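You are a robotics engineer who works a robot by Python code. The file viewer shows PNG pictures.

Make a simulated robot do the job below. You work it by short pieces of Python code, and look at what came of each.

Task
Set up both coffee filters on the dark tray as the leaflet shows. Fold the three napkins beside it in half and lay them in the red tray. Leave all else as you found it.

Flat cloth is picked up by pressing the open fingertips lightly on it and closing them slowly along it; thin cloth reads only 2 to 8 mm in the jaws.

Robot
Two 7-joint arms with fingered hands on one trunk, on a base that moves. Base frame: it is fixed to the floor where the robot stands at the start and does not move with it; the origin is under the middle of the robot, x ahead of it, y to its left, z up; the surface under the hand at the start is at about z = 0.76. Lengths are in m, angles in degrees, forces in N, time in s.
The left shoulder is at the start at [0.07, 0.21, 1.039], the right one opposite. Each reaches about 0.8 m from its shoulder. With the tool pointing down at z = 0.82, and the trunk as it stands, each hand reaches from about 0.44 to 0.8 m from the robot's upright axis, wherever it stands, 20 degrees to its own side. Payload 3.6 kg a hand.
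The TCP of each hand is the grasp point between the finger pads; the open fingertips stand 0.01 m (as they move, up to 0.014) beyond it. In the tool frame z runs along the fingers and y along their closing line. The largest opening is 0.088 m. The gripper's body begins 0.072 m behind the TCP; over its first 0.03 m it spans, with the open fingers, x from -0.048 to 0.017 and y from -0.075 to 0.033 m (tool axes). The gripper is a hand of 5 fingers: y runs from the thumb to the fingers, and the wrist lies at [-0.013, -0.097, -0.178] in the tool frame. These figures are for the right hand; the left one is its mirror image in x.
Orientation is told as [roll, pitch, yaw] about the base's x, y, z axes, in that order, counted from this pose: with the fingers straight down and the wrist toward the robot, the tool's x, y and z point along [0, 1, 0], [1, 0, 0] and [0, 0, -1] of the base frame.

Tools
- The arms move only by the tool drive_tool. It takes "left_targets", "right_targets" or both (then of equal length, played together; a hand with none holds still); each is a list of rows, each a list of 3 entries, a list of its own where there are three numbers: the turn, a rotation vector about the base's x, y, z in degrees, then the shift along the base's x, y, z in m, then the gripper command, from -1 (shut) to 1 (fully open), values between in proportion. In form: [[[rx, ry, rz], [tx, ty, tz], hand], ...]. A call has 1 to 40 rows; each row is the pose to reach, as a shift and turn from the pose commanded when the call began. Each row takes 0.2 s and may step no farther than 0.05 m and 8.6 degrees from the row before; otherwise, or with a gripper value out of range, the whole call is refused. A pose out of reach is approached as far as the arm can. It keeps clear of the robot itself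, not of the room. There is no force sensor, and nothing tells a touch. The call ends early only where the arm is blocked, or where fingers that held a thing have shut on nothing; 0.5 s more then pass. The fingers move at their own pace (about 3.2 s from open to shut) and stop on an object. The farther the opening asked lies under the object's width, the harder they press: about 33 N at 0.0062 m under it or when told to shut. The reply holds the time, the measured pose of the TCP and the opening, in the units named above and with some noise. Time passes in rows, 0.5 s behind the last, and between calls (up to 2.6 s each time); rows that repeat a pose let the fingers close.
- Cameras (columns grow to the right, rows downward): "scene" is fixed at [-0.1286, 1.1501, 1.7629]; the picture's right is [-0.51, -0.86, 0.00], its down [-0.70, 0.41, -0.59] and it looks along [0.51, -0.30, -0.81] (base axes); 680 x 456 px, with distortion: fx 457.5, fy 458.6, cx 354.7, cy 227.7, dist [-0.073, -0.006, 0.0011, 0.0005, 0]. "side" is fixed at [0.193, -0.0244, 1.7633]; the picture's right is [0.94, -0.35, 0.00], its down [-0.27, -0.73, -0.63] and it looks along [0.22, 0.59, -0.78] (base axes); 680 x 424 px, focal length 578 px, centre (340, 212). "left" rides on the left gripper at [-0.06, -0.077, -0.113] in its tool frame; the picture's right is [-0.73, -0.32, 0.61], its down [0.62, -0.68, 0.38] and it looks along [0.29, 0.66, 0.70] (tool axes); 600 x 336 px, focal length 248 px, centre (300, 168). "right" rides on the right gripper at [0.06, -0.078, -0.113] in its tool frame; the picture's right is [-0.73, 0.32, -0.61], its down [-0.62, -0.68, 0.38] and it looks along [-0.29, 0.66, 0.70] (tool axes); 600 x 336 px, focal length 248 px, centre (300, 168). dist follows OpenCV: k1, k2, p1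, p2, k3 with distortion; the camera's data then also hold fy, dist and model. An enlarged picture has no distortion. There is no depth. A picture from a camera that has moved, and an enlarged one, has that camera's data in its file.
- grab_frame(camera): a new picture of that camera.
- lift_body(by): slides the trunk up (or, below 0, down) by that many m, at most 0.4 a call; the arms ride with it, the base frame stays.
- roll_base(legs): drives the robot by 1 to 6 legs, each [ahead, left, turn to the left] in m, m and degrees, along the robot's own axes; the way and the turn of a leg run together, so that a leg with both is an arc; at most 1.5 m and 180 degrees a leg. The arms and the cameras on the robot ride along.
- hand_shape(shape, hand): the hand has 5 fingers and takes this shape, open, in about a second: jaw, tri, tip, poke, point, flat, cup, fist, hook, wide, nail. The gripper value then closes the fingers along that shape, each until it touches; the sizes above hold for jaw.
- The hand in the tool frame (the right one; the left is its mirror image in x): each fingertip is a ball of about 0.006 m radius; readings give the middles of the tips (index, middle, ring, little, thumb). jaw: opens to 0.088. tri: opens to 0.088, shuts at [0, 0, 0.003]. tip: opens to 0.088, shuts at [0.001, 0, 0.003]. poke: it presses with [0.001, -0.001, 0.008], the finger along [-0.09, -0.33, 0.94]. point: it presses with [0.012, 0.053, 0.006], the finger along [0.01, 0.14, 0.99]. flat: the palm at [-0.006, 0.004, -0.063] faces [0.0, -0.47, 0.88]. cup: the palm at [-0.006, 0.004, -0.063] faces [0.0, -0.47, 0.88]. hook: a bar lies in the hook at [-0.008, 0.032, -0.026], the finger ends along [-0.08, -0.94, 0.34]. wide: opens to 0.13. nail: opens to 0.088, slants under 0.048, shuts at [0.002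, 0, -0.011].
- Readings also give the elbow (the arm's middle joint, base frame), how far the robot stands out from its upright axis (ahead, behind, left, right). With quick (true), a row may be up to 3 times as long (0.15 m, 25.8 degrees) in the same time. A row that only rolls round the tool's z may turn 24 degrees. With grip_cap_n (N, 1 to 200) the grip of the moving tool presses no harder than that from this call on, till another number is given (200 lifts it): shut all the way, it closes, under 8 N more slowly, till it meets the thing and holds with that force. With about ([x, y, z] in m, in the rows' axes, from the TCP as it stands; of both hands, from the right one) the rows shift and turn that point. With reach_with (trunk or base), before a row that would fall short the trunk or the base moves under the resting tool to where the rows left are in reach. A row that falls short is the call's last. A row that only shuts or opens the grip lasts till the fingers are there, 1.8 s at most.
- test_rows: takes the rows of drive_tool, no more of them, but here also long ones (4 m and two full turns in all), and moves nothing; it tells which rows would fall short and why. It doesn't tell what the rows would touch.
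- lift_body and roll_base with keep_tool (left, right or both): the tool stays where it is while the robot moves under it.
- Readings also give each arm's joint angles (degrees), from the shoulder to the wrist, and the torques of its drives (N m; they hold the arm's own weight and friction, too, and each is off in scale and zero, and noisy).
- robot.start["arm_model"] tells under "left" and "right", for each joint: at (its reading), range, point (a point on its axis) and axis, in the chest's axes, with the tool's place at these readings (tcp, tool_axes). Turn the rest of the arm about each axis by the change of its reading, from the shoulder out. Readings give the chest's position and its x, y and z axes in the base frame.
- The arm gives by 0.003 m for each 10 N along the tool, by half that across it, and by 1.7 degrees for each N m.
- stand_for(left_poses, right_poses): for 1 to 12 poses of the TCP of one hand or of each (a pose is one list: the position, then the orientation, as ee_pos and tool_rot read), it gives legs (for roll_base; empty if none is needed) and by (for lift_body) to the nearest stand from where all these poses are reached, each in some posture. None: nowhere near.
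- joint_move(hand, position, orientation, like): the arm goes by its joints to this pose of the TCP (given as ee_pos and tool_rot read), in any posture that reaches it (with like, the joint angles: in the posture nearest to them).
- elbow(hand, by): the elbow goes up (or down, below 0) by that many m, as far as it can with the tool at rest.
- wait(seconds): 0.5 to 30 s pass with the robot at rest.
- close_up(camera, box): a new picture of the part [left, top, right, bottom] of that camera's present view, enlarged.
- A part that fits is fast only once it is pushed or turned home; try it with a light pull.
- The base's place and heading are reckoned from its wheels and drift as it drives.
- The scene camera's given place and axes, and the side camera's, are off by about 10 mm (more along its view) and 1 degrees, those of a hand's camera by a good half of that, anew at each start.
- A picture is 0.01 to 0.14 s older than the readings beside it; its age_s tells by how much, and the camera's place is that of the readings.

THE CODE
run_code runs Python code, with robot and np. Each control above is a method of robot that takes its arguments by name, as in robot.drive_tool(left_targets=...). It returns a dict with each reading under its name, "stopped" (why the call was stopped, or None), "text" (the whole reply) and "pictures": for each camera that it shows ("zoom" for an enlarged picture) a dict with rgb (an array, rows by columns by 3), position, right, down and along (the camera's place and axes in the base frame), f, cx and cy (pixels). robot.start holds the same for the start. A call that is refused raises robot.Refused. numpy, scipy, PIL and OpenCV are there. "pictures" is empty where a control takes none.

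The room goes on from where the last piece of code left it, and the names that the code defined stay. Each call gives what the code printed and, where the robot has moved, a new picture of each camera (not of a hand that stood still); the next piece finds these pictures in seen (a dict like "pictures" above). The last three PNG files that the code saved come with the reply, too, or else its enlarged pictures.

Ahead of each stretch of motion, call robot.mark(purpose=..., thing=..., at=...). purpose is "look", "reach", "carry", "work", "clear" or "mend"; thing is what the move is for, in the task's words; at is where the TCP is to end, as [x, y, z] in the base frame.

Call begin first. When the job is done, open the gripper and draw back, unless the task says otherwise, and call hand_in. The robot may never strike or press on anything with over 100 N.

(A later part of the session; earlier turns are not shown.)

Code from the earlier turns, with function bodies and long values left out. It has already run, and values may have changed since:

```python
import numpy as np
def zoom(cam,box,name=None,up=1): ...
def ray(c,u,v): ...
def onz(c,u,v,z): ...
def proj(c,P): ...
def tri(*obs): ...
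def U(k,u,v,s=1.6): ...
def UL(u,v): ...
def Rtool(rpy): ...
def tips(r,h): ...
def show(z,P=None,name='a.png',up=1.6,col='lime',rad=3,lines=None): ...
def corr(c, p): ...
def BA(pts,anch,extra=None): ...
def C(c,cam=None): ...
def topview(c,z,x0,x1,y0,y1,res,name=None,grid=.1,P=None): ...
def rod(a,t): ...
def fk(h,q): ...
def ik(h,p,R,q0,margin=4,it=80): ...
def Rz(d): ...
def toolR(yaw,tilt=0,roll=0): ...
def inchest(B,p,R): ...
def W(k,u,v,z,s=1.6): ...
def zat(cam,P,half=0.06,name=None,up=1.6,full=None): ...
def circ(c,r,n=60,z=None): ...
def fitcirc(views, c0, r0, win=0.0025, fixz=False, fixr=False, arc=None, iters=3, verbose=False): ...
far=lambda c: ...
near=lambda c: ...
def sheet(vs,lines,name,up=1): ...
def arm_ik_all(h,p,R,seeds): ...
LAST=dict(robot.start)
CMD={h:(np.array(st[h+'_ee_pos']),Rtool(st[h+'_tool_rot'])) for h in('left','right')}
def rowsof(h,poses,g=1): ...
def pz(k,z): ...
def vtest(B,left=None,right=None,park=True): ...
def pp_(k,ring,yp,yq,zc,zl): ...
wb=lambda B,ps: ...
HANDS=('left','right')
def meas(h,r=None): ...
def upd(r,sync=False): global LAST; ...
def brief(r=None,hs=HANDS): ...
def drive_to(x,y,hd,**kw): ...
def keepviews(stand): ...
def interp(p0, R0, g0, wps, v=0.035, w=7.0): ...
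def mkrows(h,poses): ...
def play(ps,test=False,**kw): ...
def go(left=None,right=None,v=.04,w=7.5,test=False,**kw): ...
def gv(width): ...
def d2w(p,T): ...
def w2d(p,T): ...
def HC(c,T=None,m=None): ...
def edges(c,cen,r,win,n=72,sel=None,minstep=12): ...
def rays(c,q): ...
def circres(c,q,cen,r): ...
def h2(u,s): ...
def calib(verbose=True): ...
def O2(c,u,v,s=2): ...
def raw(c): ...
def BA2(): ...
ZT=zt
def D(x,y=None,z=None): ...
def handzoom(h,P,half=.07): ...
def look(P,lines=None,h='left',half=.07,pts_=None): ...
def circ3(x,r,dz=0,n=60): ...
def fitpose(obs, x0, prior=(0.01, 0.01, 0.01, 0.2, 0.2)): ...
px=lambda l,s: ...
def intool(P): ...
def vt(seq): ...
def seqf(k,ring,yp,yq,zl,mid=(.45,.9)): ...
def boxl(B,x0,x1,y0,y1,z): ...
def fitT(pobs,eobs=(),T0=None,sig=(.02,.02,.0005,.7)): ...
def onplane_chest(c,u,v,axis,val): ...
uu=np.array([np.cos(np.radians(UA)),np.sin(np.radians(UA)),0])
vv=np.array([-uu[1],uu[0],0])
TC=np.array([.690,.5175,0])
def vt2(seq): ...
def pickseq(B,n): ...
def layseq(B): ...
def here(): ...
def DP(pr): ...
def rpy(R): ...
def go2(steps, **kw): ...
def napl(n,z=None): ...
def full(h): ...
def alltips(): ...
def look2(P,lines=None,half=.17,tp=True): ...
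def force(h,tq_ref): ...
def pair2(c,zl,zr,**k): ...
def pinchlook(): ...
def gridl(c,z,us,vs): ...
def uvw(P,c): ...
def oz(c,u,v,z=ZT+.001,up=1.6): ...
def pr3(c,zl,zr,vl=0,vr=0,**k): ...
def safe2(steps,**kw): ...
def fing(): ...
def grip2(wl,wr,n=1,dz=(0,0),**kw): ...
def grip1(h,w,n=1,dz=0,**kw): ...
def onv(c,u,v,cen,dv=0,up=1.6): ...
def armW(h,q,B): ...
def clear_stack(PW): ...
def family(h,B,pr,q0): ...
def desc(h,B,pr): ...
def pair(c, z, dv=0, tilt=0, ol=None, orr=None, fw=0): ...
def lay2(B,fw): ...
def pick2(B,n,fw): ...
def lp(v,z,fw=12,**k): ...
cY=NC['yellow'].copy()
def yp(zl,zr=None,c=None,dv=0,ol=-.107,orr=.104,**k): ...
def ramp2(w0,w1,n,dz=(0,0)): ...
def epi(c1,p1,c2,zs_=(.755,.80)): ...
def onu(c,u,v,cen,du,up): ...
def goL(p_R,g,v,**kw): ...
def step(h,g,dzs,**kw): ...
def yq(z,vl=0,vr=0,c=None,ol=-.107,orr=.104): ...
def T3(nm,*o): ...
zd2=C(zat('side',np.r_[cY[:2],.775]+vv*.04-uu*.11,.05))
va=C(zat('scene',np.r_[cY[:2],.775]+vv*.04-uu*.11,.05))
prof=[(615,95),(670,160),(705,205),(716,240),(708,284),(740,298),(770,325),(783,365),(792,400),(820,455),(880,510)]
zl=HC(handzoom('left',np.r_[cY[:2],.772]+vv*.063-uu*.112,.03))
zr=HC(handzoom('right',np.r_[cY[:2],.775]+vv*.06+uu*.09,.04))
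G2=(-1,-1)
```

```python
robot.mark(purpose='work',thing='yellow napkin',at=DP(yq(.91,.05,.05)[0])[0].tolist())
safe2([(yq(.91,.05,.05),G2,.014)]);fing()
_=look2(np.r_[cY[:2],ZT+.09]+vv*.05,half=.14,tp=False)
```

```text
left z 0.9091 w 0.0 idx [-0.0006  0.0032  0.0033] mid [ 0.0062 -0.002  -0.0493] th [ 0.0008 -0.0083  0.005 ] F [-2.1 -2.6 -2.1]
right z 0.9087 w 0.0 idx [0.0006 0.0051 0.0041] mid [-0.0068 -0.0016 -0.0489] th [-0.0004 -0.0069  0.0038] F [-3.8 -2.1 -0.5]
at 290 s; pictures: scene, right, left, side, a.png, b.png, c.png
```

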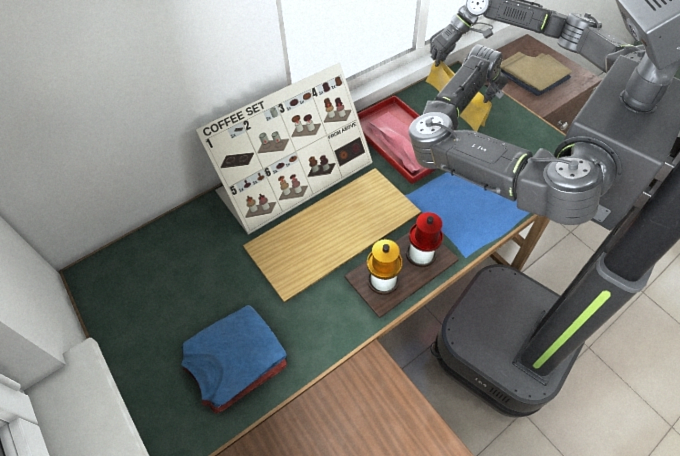

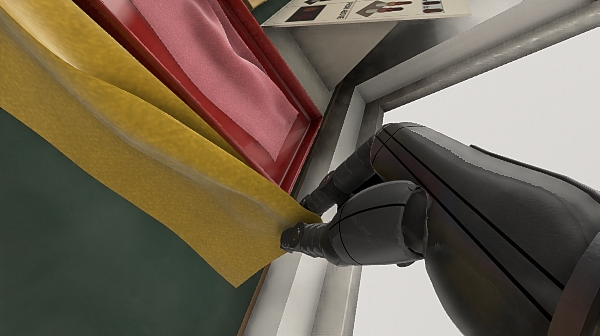

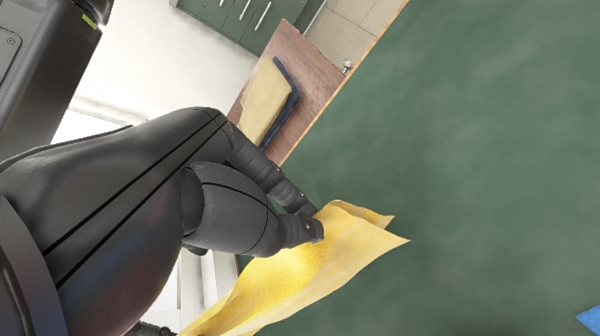

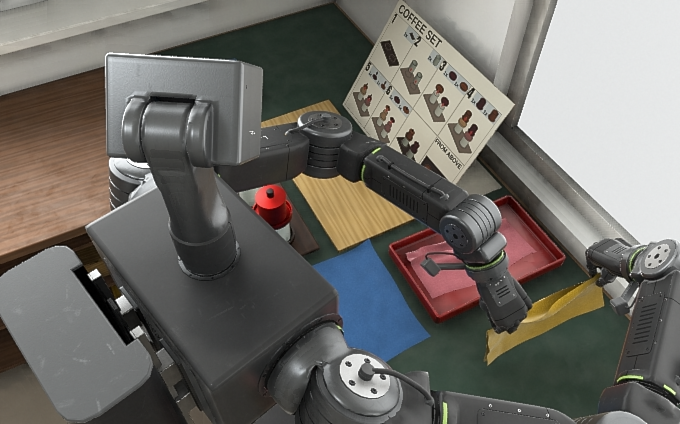

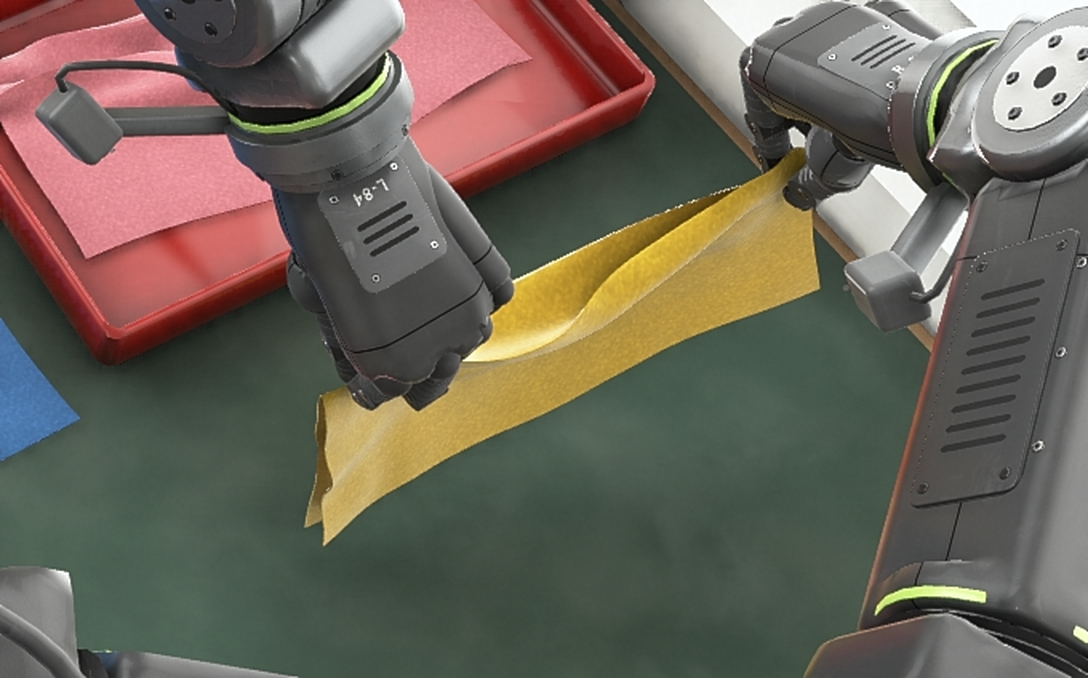

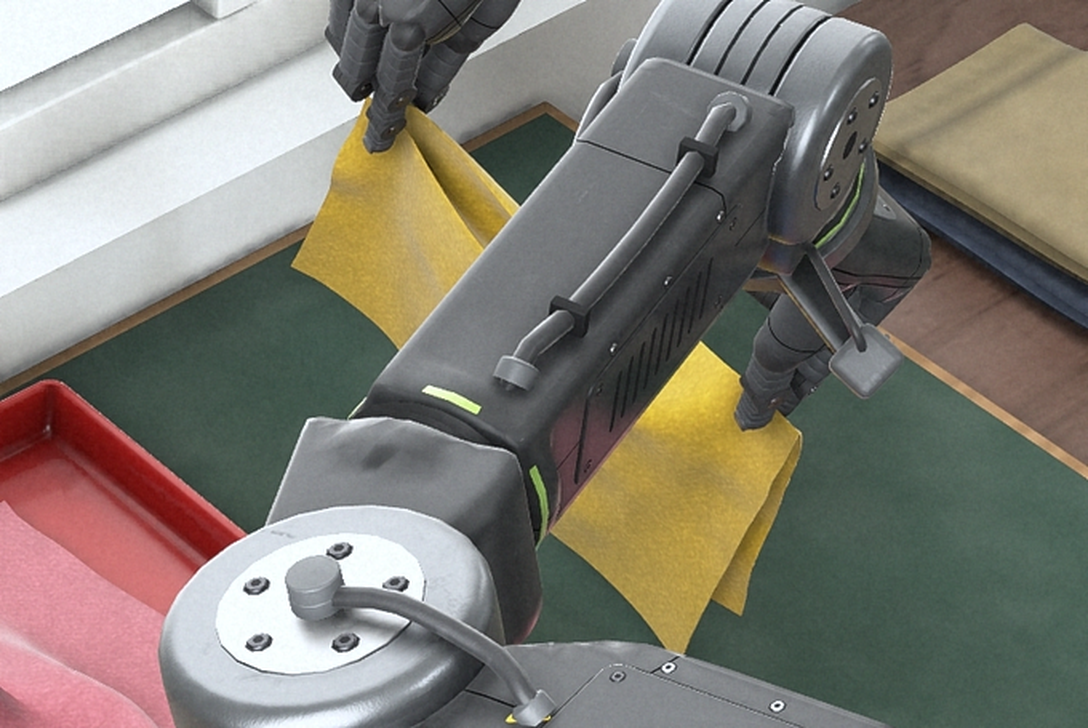

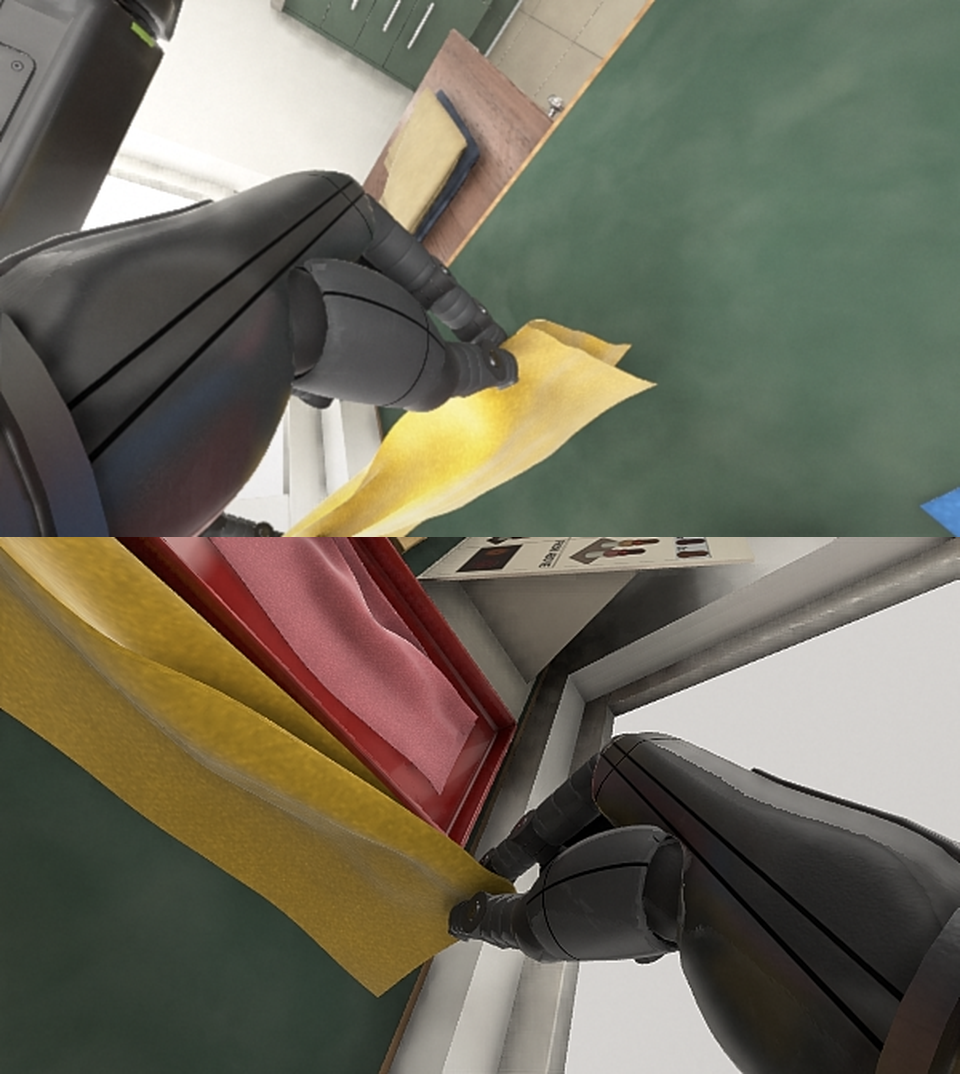

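```python
va,vb,vl,vr=_
T3('near+y',(va,(305,527)),(vl,(657,384)),(vb,(683,657)));T3('near-y',(va,(325,546)),(vl,(632,345)),(vb,(743,617)))
T3('far-y',(va,(820,289)),(vr,(378,997-537)))
T3('neartop',(va,(321,395)),(vl,(533,320)))
for dv in(.05,.06,.07): print('far+y',uvw(onv(vb,291,266,cY,dv),cY))
print('fartop',uvw(onv(vb,367,100,cY,.05),cY), uvw(onv(vb,408,103,cY,.05),cY))
```

```text
near+y [[-0.1026  0.0503  0.776 ]] [0.001  0.0009 0.0013]
near-y [[-0.1111  0.0329  0.7966]] [0.0011 0.0004 0.0008]
far-y [[0.1875 0.0472 0.7555]] [0. 0.]
neartop [[-0.1263  0.0524  0.908 ]] [0.0016 0.0016]
far+y [[0.1448 0.05   0.8154]]
far+y [[0.1353 0.06   0.8256]]
far+y [[0.1259 0.07   0.8359]]
fartop [[0.1169 0.05   0.9119]] [[0.0951 0.05   0.9227]]
at 290 s; pictures: none, as the robot has not moved
```

```python
def lq(vl,zl,vr,zr,ol=-.108,orr=.101): return pr3(TC,zl,zr,vl,vr,fw=12,ol=ol,orr=orr)
print(vt2([(here(),tuple(DP(x) for x in p)) for p in [lq(-.065,.878,-.08,.858),lq(.055,.793,.03,.79)]]))
robot.mark(purpose='carry',thing='yellow napkin',at=DP(lq(.055,.793,.03,.79)[0])[0].tolist())
safe2([(lq(-.125,.895,-.135,.872),G2,.016),(lq(-.065,.878,-.08,.858),G2,.013),(lq(-.01,.845,-.03,.83),G2,.012)]);brief()
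_=look2(np.r_[TC[:2],.79],half=.14,tp=False)
```

```text
every row is in reach
t 294.6 stopped None base [0.141, 0.3654, 22.6] chest [0.1428, 0.3638, 1.1487]
  left [0.5869, 0.5093, 0.8441] [12.0, 0.0, -83.0] w 0.0 cmd [0.587  0.5098 0.8446] q [65.1, 26.7, -80.5, 96.1, 84.7, -54.9, -47.5] elb [0.322, 0.788, 1.033]
  right [0.7973, 0.5149, 0.8288] [-12.0, 0.0, 96.9] w 0.0 cmd [0.7968 0.5153 0.8296] q [65.3, 22.6, -66.1, 53.0, 87.8, -55.1, -60.4] elb [0.571, 0.213, 1.037]
at 295 s; pictures: scene, right, left, side, a.png, b.png, c.png
```

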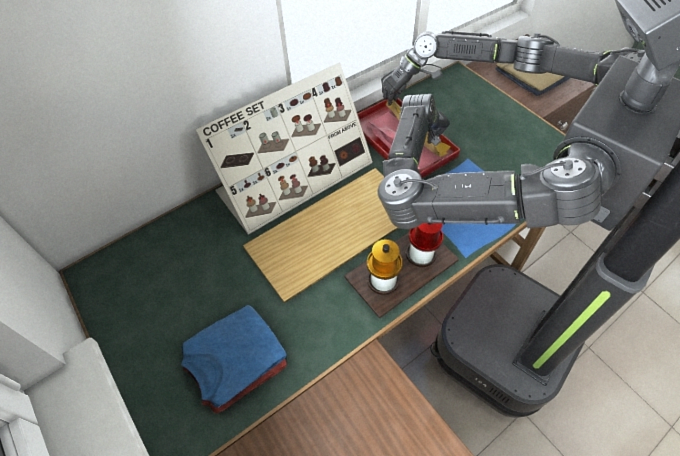

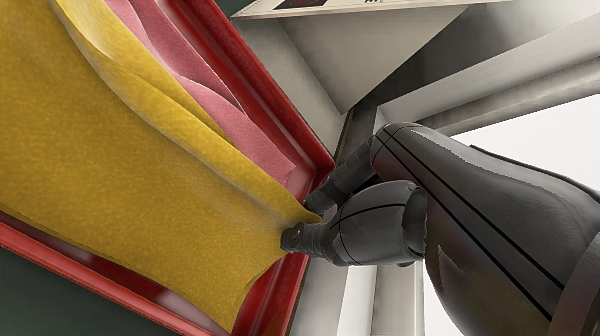

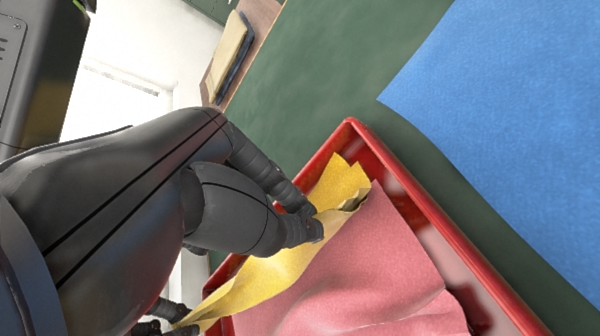

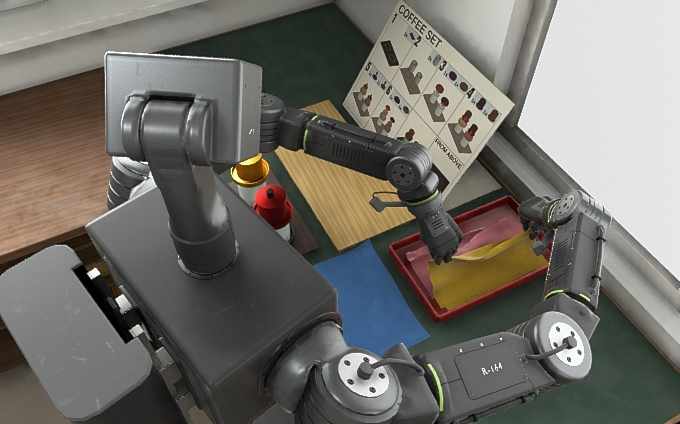

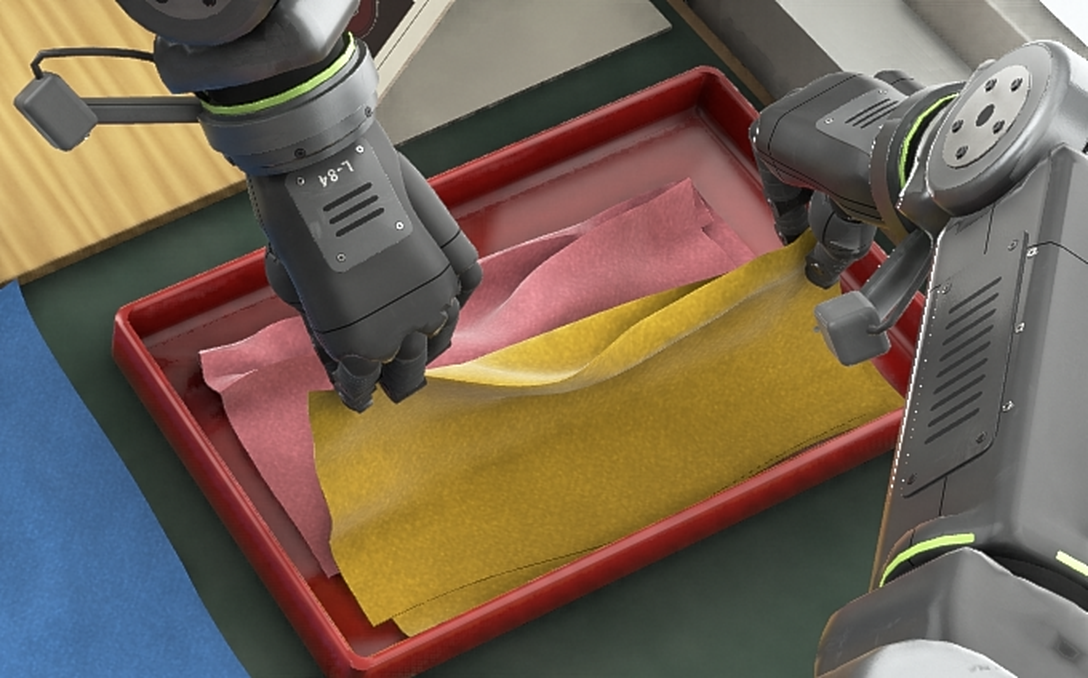

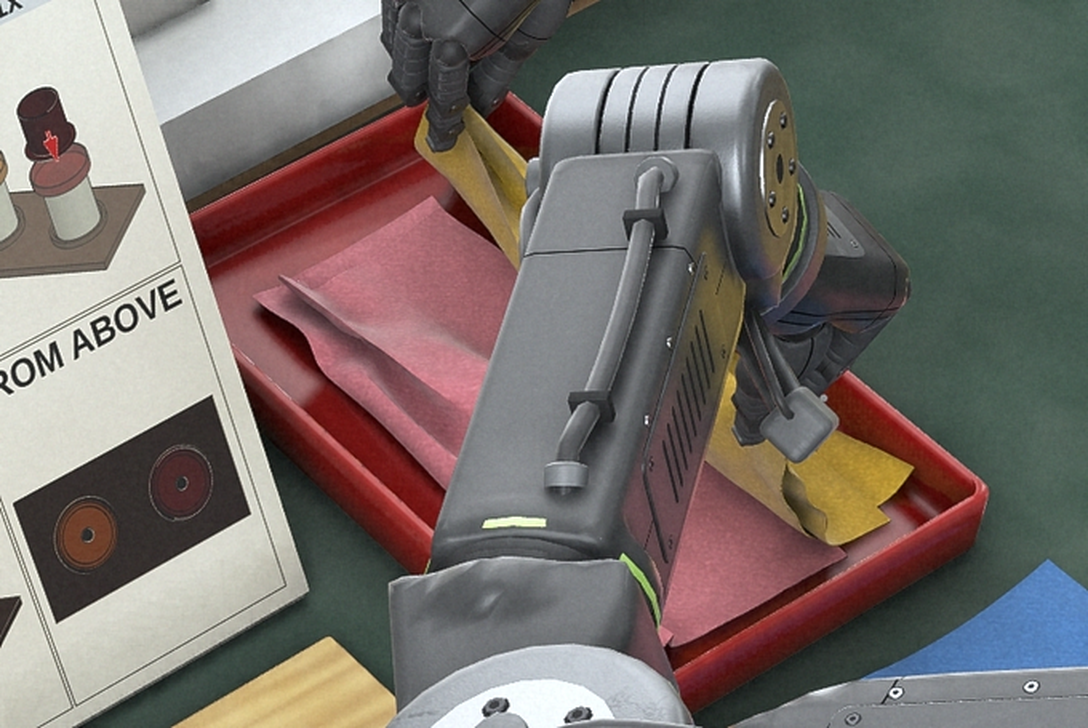

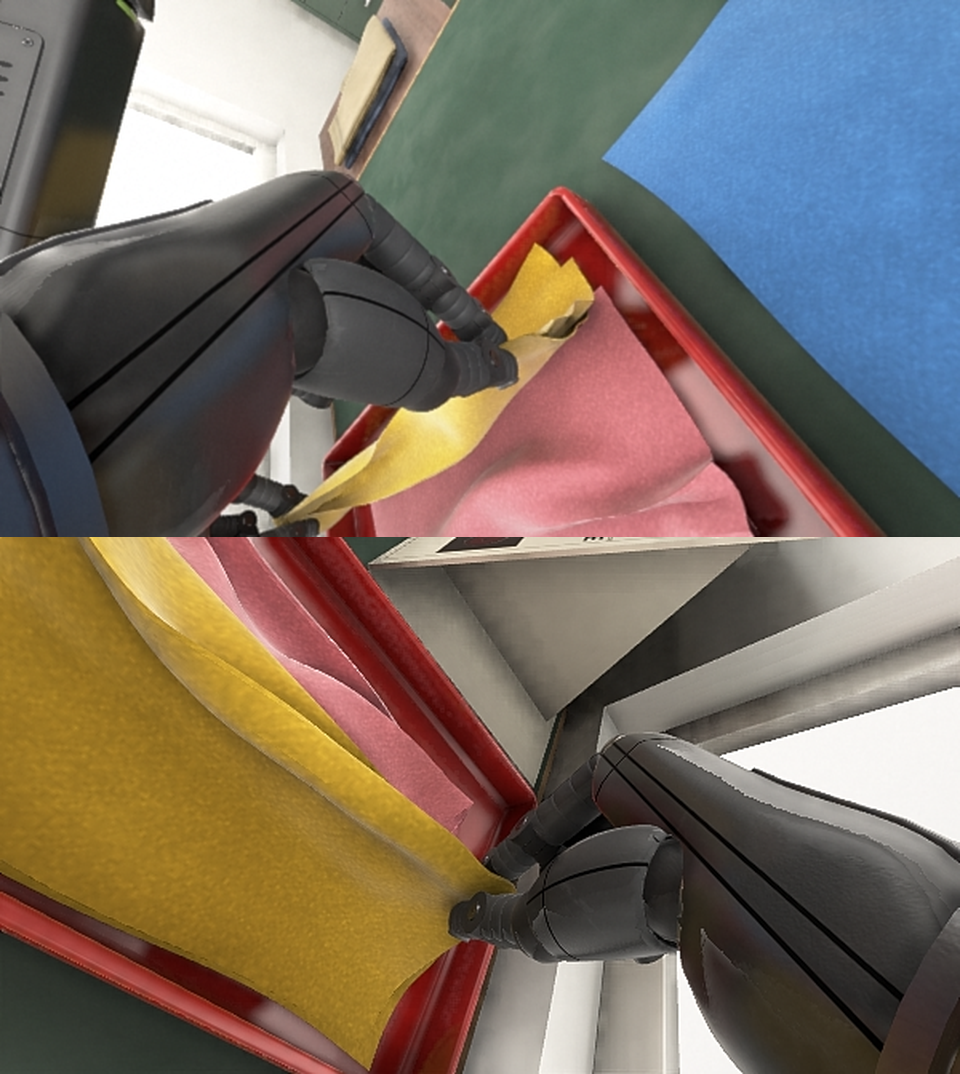

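```python
c0={h:CMD[h] for h in HANDS}
upd(robot.elbow(hand='left',by=.055),True);print(LAST['left_elbow'])
safe2([(lq(.022,.813,0,.806),G2,.011),(lq(.046,.790,.023,.787),G2,.009)]);brief();fing()
_=look2(np.r_[TC[:2],.78],half=.13,tp=False)
```

```text
[0.338, 0.796, 1.087]
t 298.0 stopped None base [0.141, 0.3654, 22.6] chest [0.1427, 0.3643, 1.1483]
  left [0.58, 0.5658, 0.7893] [12.0, 0.0, -83.0] w 0.0 cmd [0.5802 0.5654 0.7896] q [70.8, 32.4, -96.2, 90.9, 99.0, -42.0, -62.3] elb [0.308, 0.812, 1.055]
  right [0.7907, 0.568, 0.786] [-12.0, 0.0, 96.9] w 0.0 cmd [0.7904 0.5679 0.7866] q [65.1, 8.2, -64.8, 32.6, 88.2, -51.2, -69.5] elb [0.553, 0.288, 1.03]
left z 0.7893 w 0.0 idx [-0.0006  0.0032  0.0033] mid [ 0.0062 -0.002  -0.0493] th [ 0.0008 -0.0083  0.005 ] F [ 0.9 -8.7 -5.2]
right z 0.786 w 0.0 idx [0.0006 0.0051 0.0041] mid [-0.0068 -0.0016 -0.0489] th [-0.0004 -0.0069  0.0038] F [-2.2 -4.2 -3.4]
at 298 s; pictures: scene, right, left, side, a.png, b.png, c.png
```

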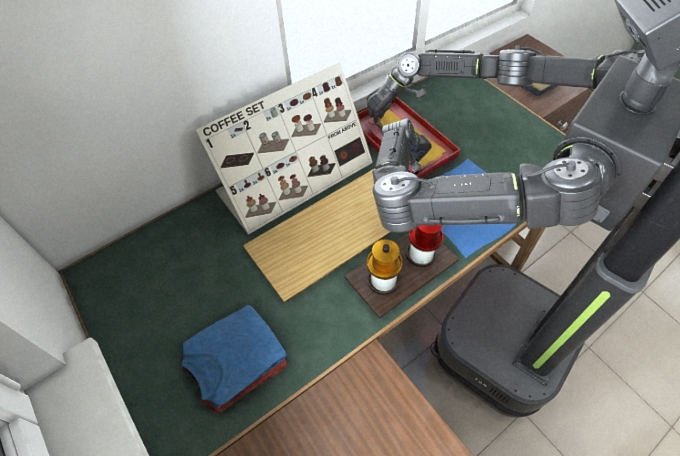

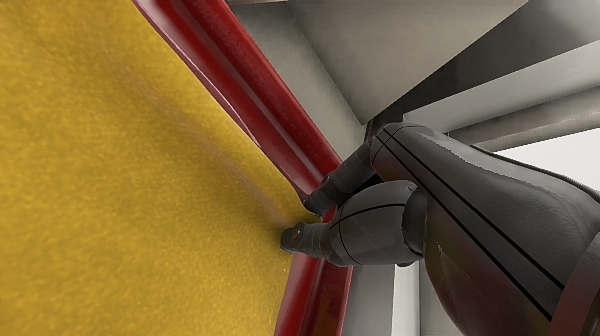

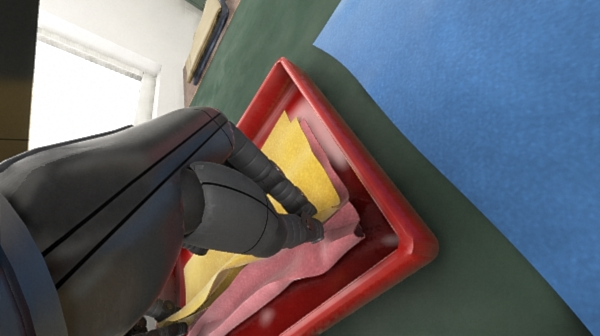

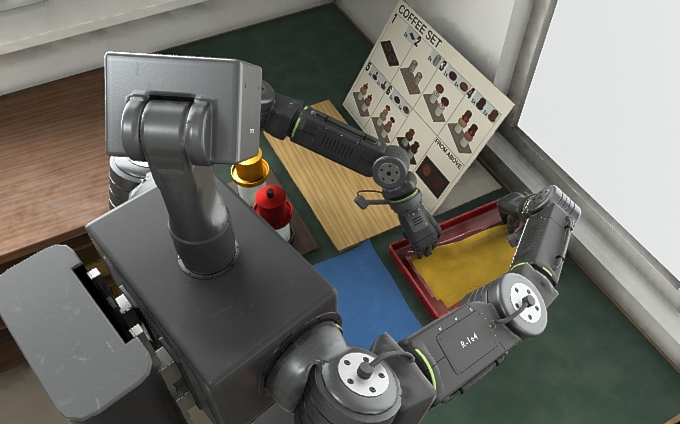

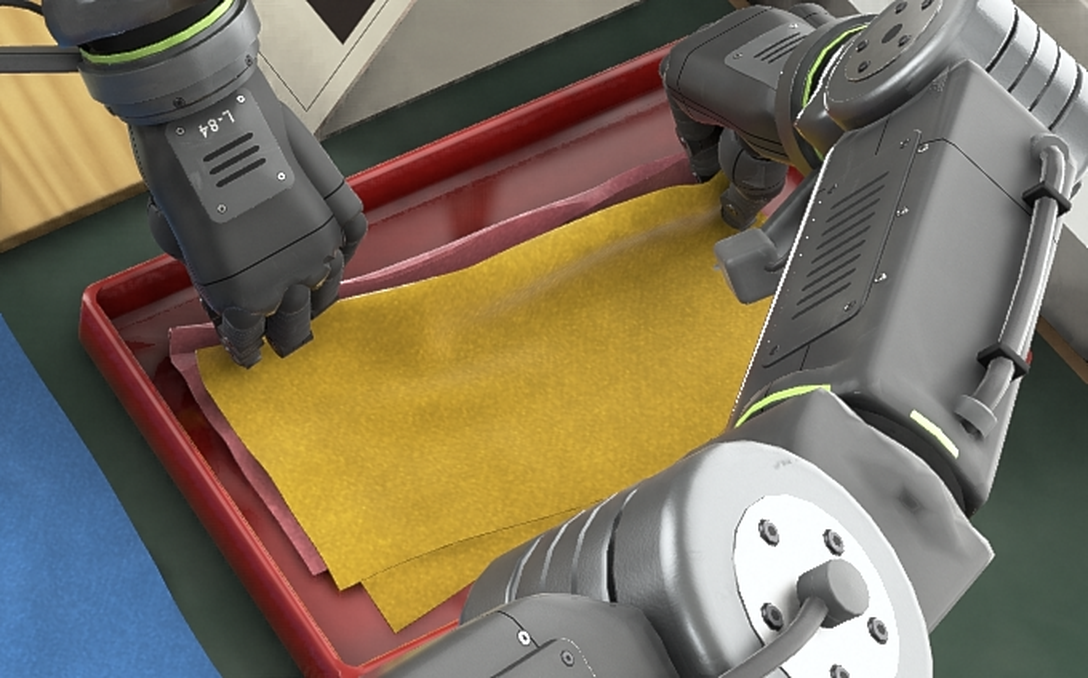

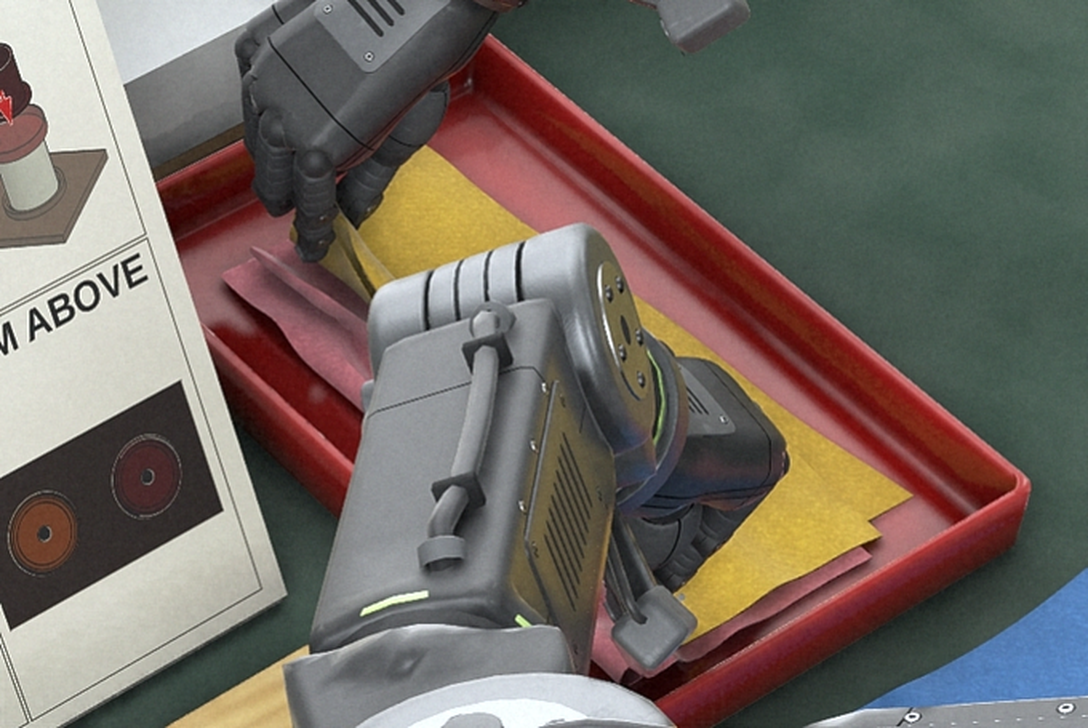

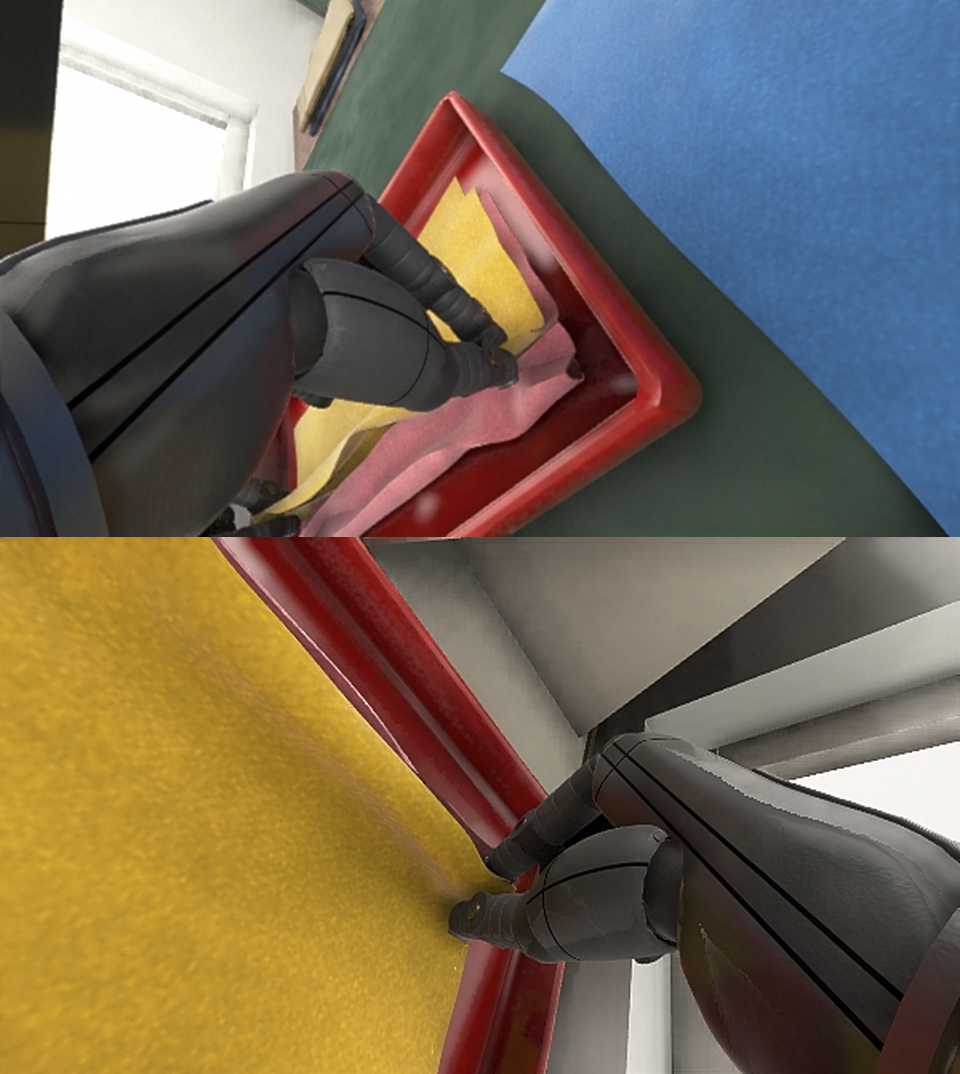

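```python
va,vb,vl,vr=_
def T4(nm,*o):
    p,e=tri(*[(c,*px(q,1.6)) for c,q in o]);print(nm,uvw(p,TC),np.round(e,4));return p
T4('top near',(va,(340,590)),(vb,(881,539)));T4('bot near',(va,(396,633)),(vb,(912,496)));T4('pink near',(va,(312,576)),(vb,(870,561)));T4('yfold near',(va,(196,350)),(vl,(545,325)))
zs=C(zat('scene',np.r_[TC[:2],.77]-vv*.03+uu*.11,.05));show(zs,None,'a.png')
print(uvw(oz(vb,426,146,.77),TC))
```

```text
top near [[-0.1244 -0.0523  0.7672]] [0.0002 0.0002]
bot near [[-0.1152 -0.076   0.7664]] [0. 0.]
pink near [[-0.1299 -0.0424  0.7665]] [0. 0.]
yfold near [[-0.1281  0.0516  0.7855]] [0.0027 0.0027]
[[ 0.1295 -0.0501  0.77  ]]
at 298 s; pictures: a.png
```

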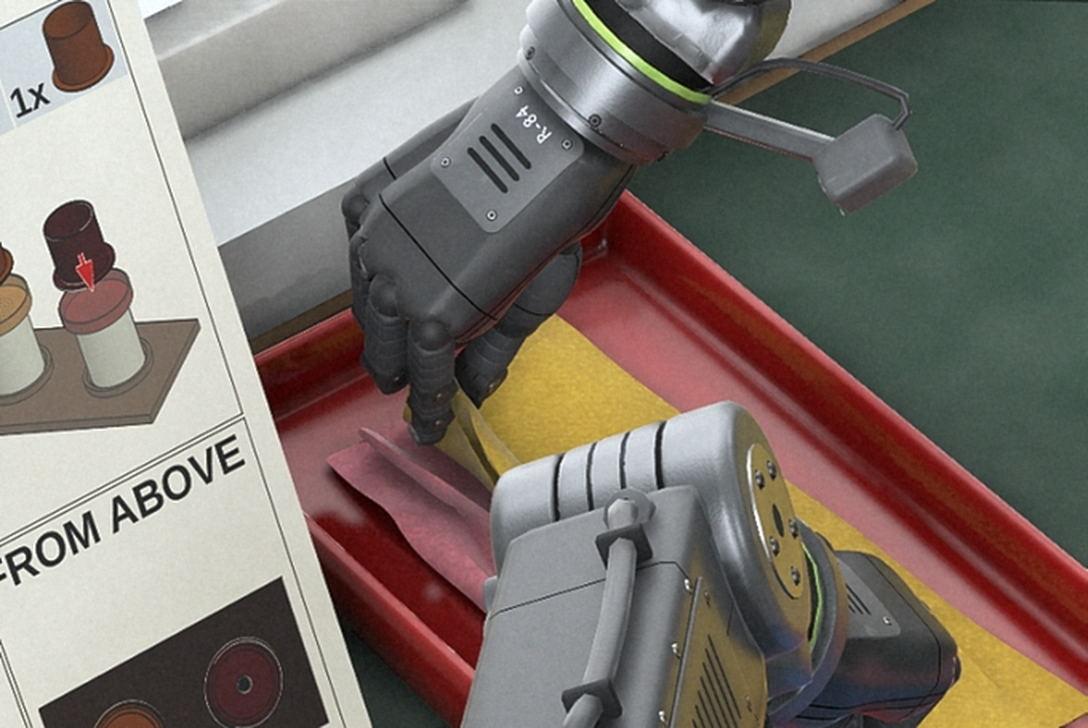

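```python
robot.mark(purpose='mend',thing='yellow napkin',at=DP(lq(-.062,.872,-.052,.85)[0])[0].tolist())
safe2([(lq(.002,.835,-.008,.82),G2,.013),(lq(-.04,.866,-.036,.844),G2,.012),(lq(-.063,.872,-.053,.85),G2,.008)]);print(LAST['left_elbow'])
_=look2(np.r_[TC[:2],.80]-vv*.03,half=.13,tp=False)
```

```text
[0.366, 0.768, 1.102]
at 301 s; pictures: scene, right, left, side, a.png, b.png, c.png
```

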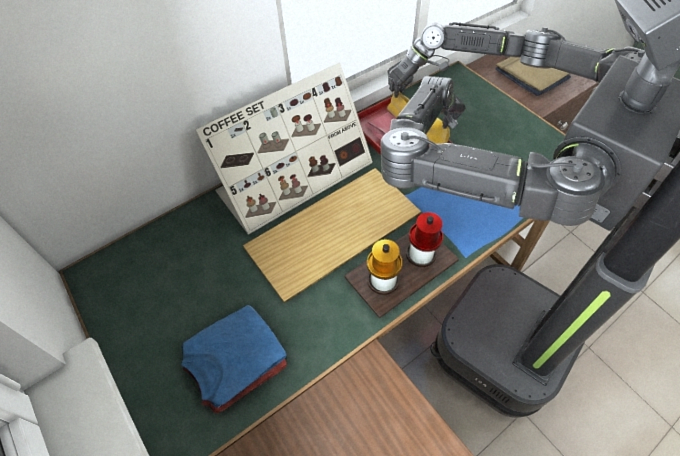

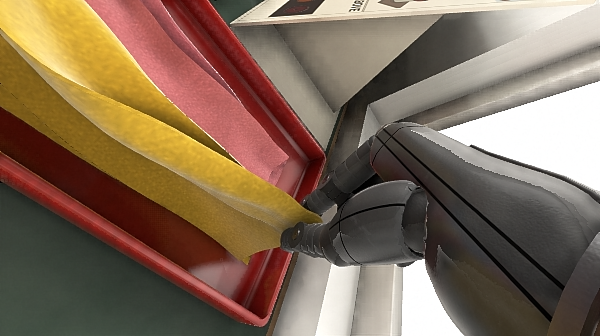

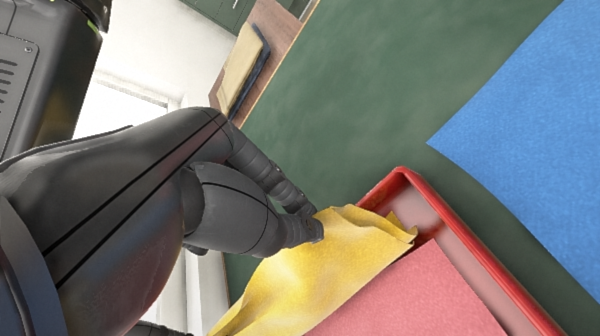

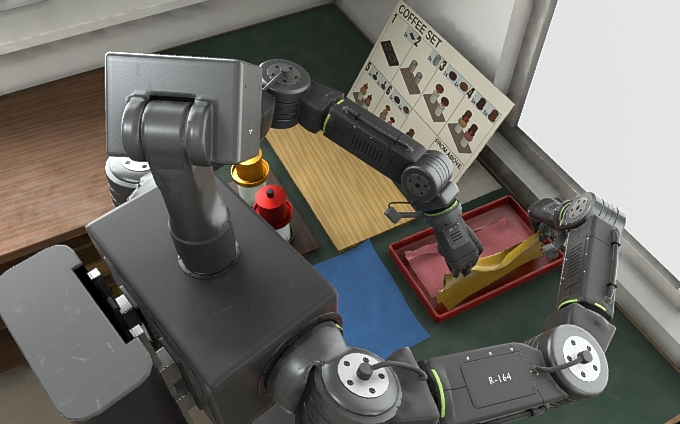

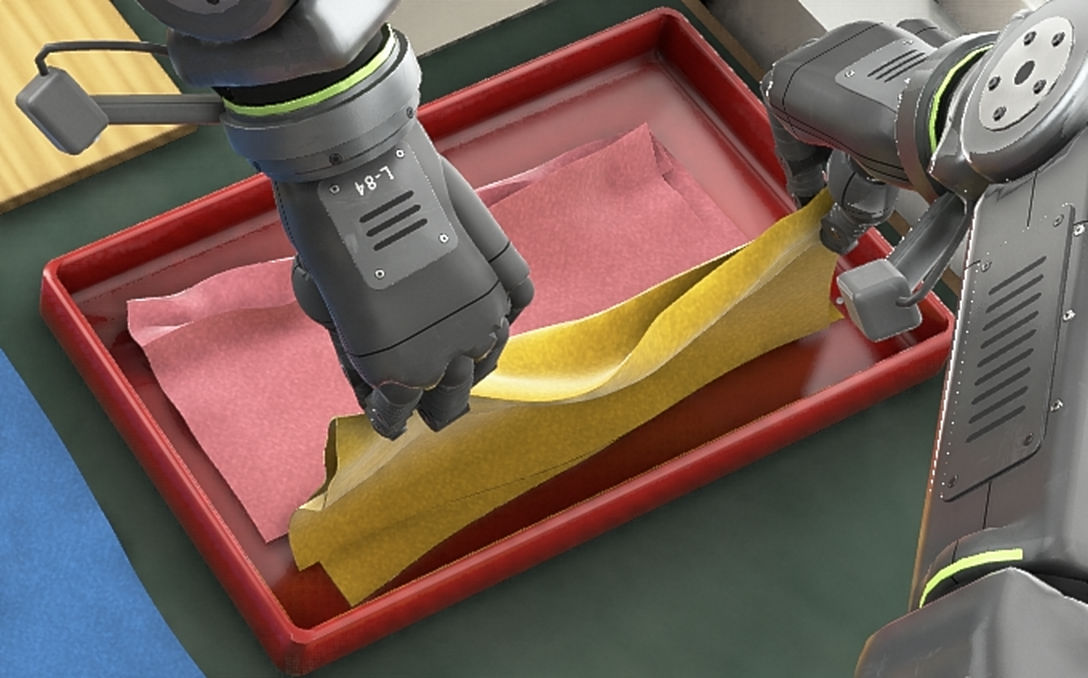

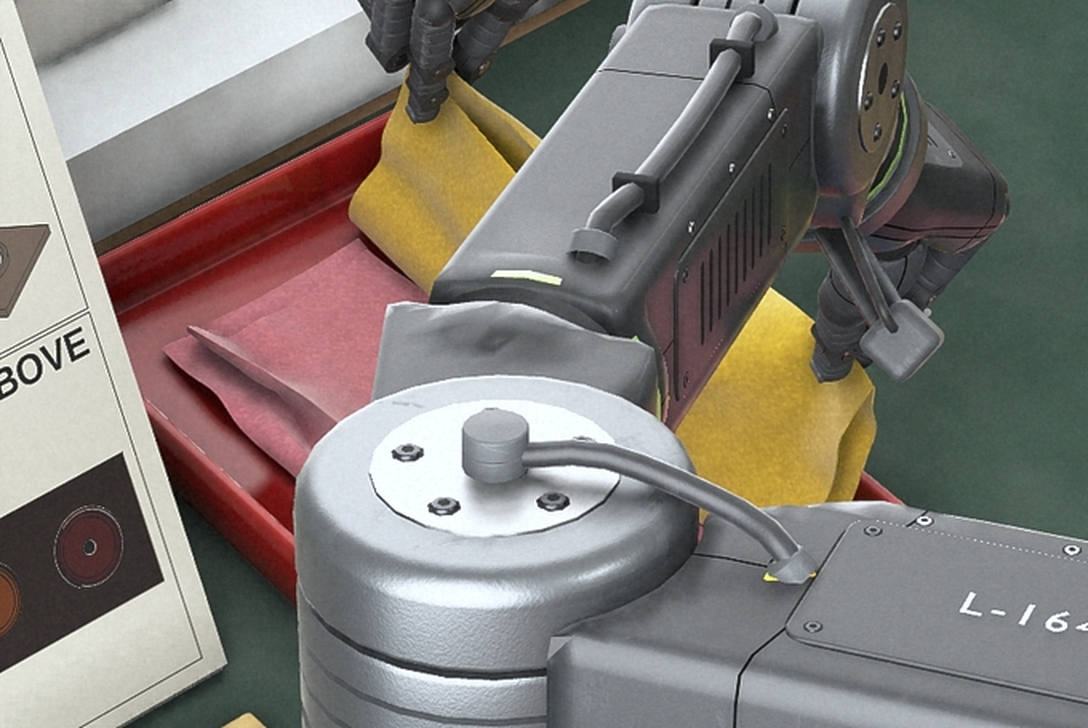

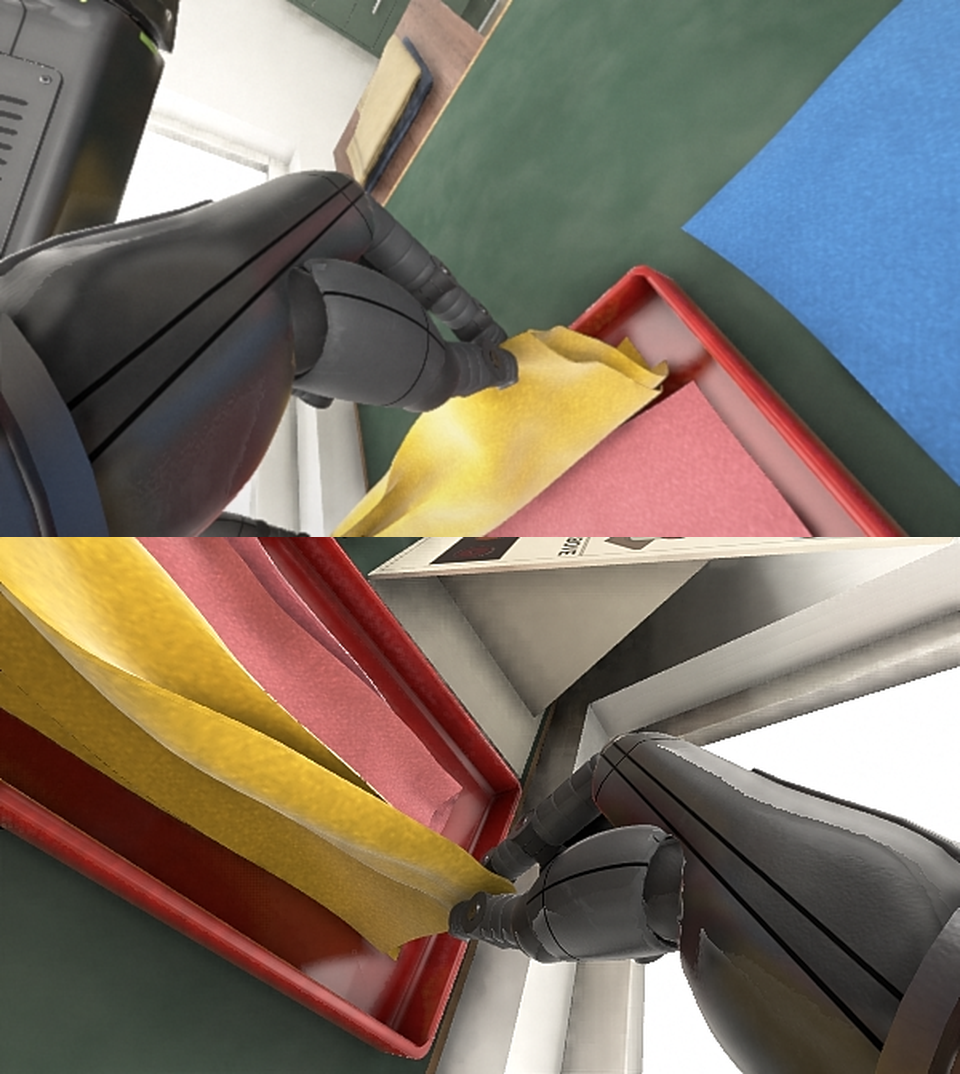

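```python
safe2([(lq(-.072,.883,-.058,.855),G2,.006),(lq(-.080,.881,-.062,.854),G2,.005)])
zd=C(zat('side',np.r_[TC[:2],.77]-vv*.06-uu*.09,.06));show(zd,None,'a.png')
zl=HC(handzoom('left',np.r_[TC[:2],.77]-vv*.065-uu*.115,.05));show(zl,None,'b.png',2)
zr=HC(handzoom('right',np.r_[TC[:2],.77]-vv*.06+uu*.1,.06));show(zr,None,'c.png',2)
```

```text
at 303 s; pictures: scene, right, left, side, a.png, b.png, c.png
```

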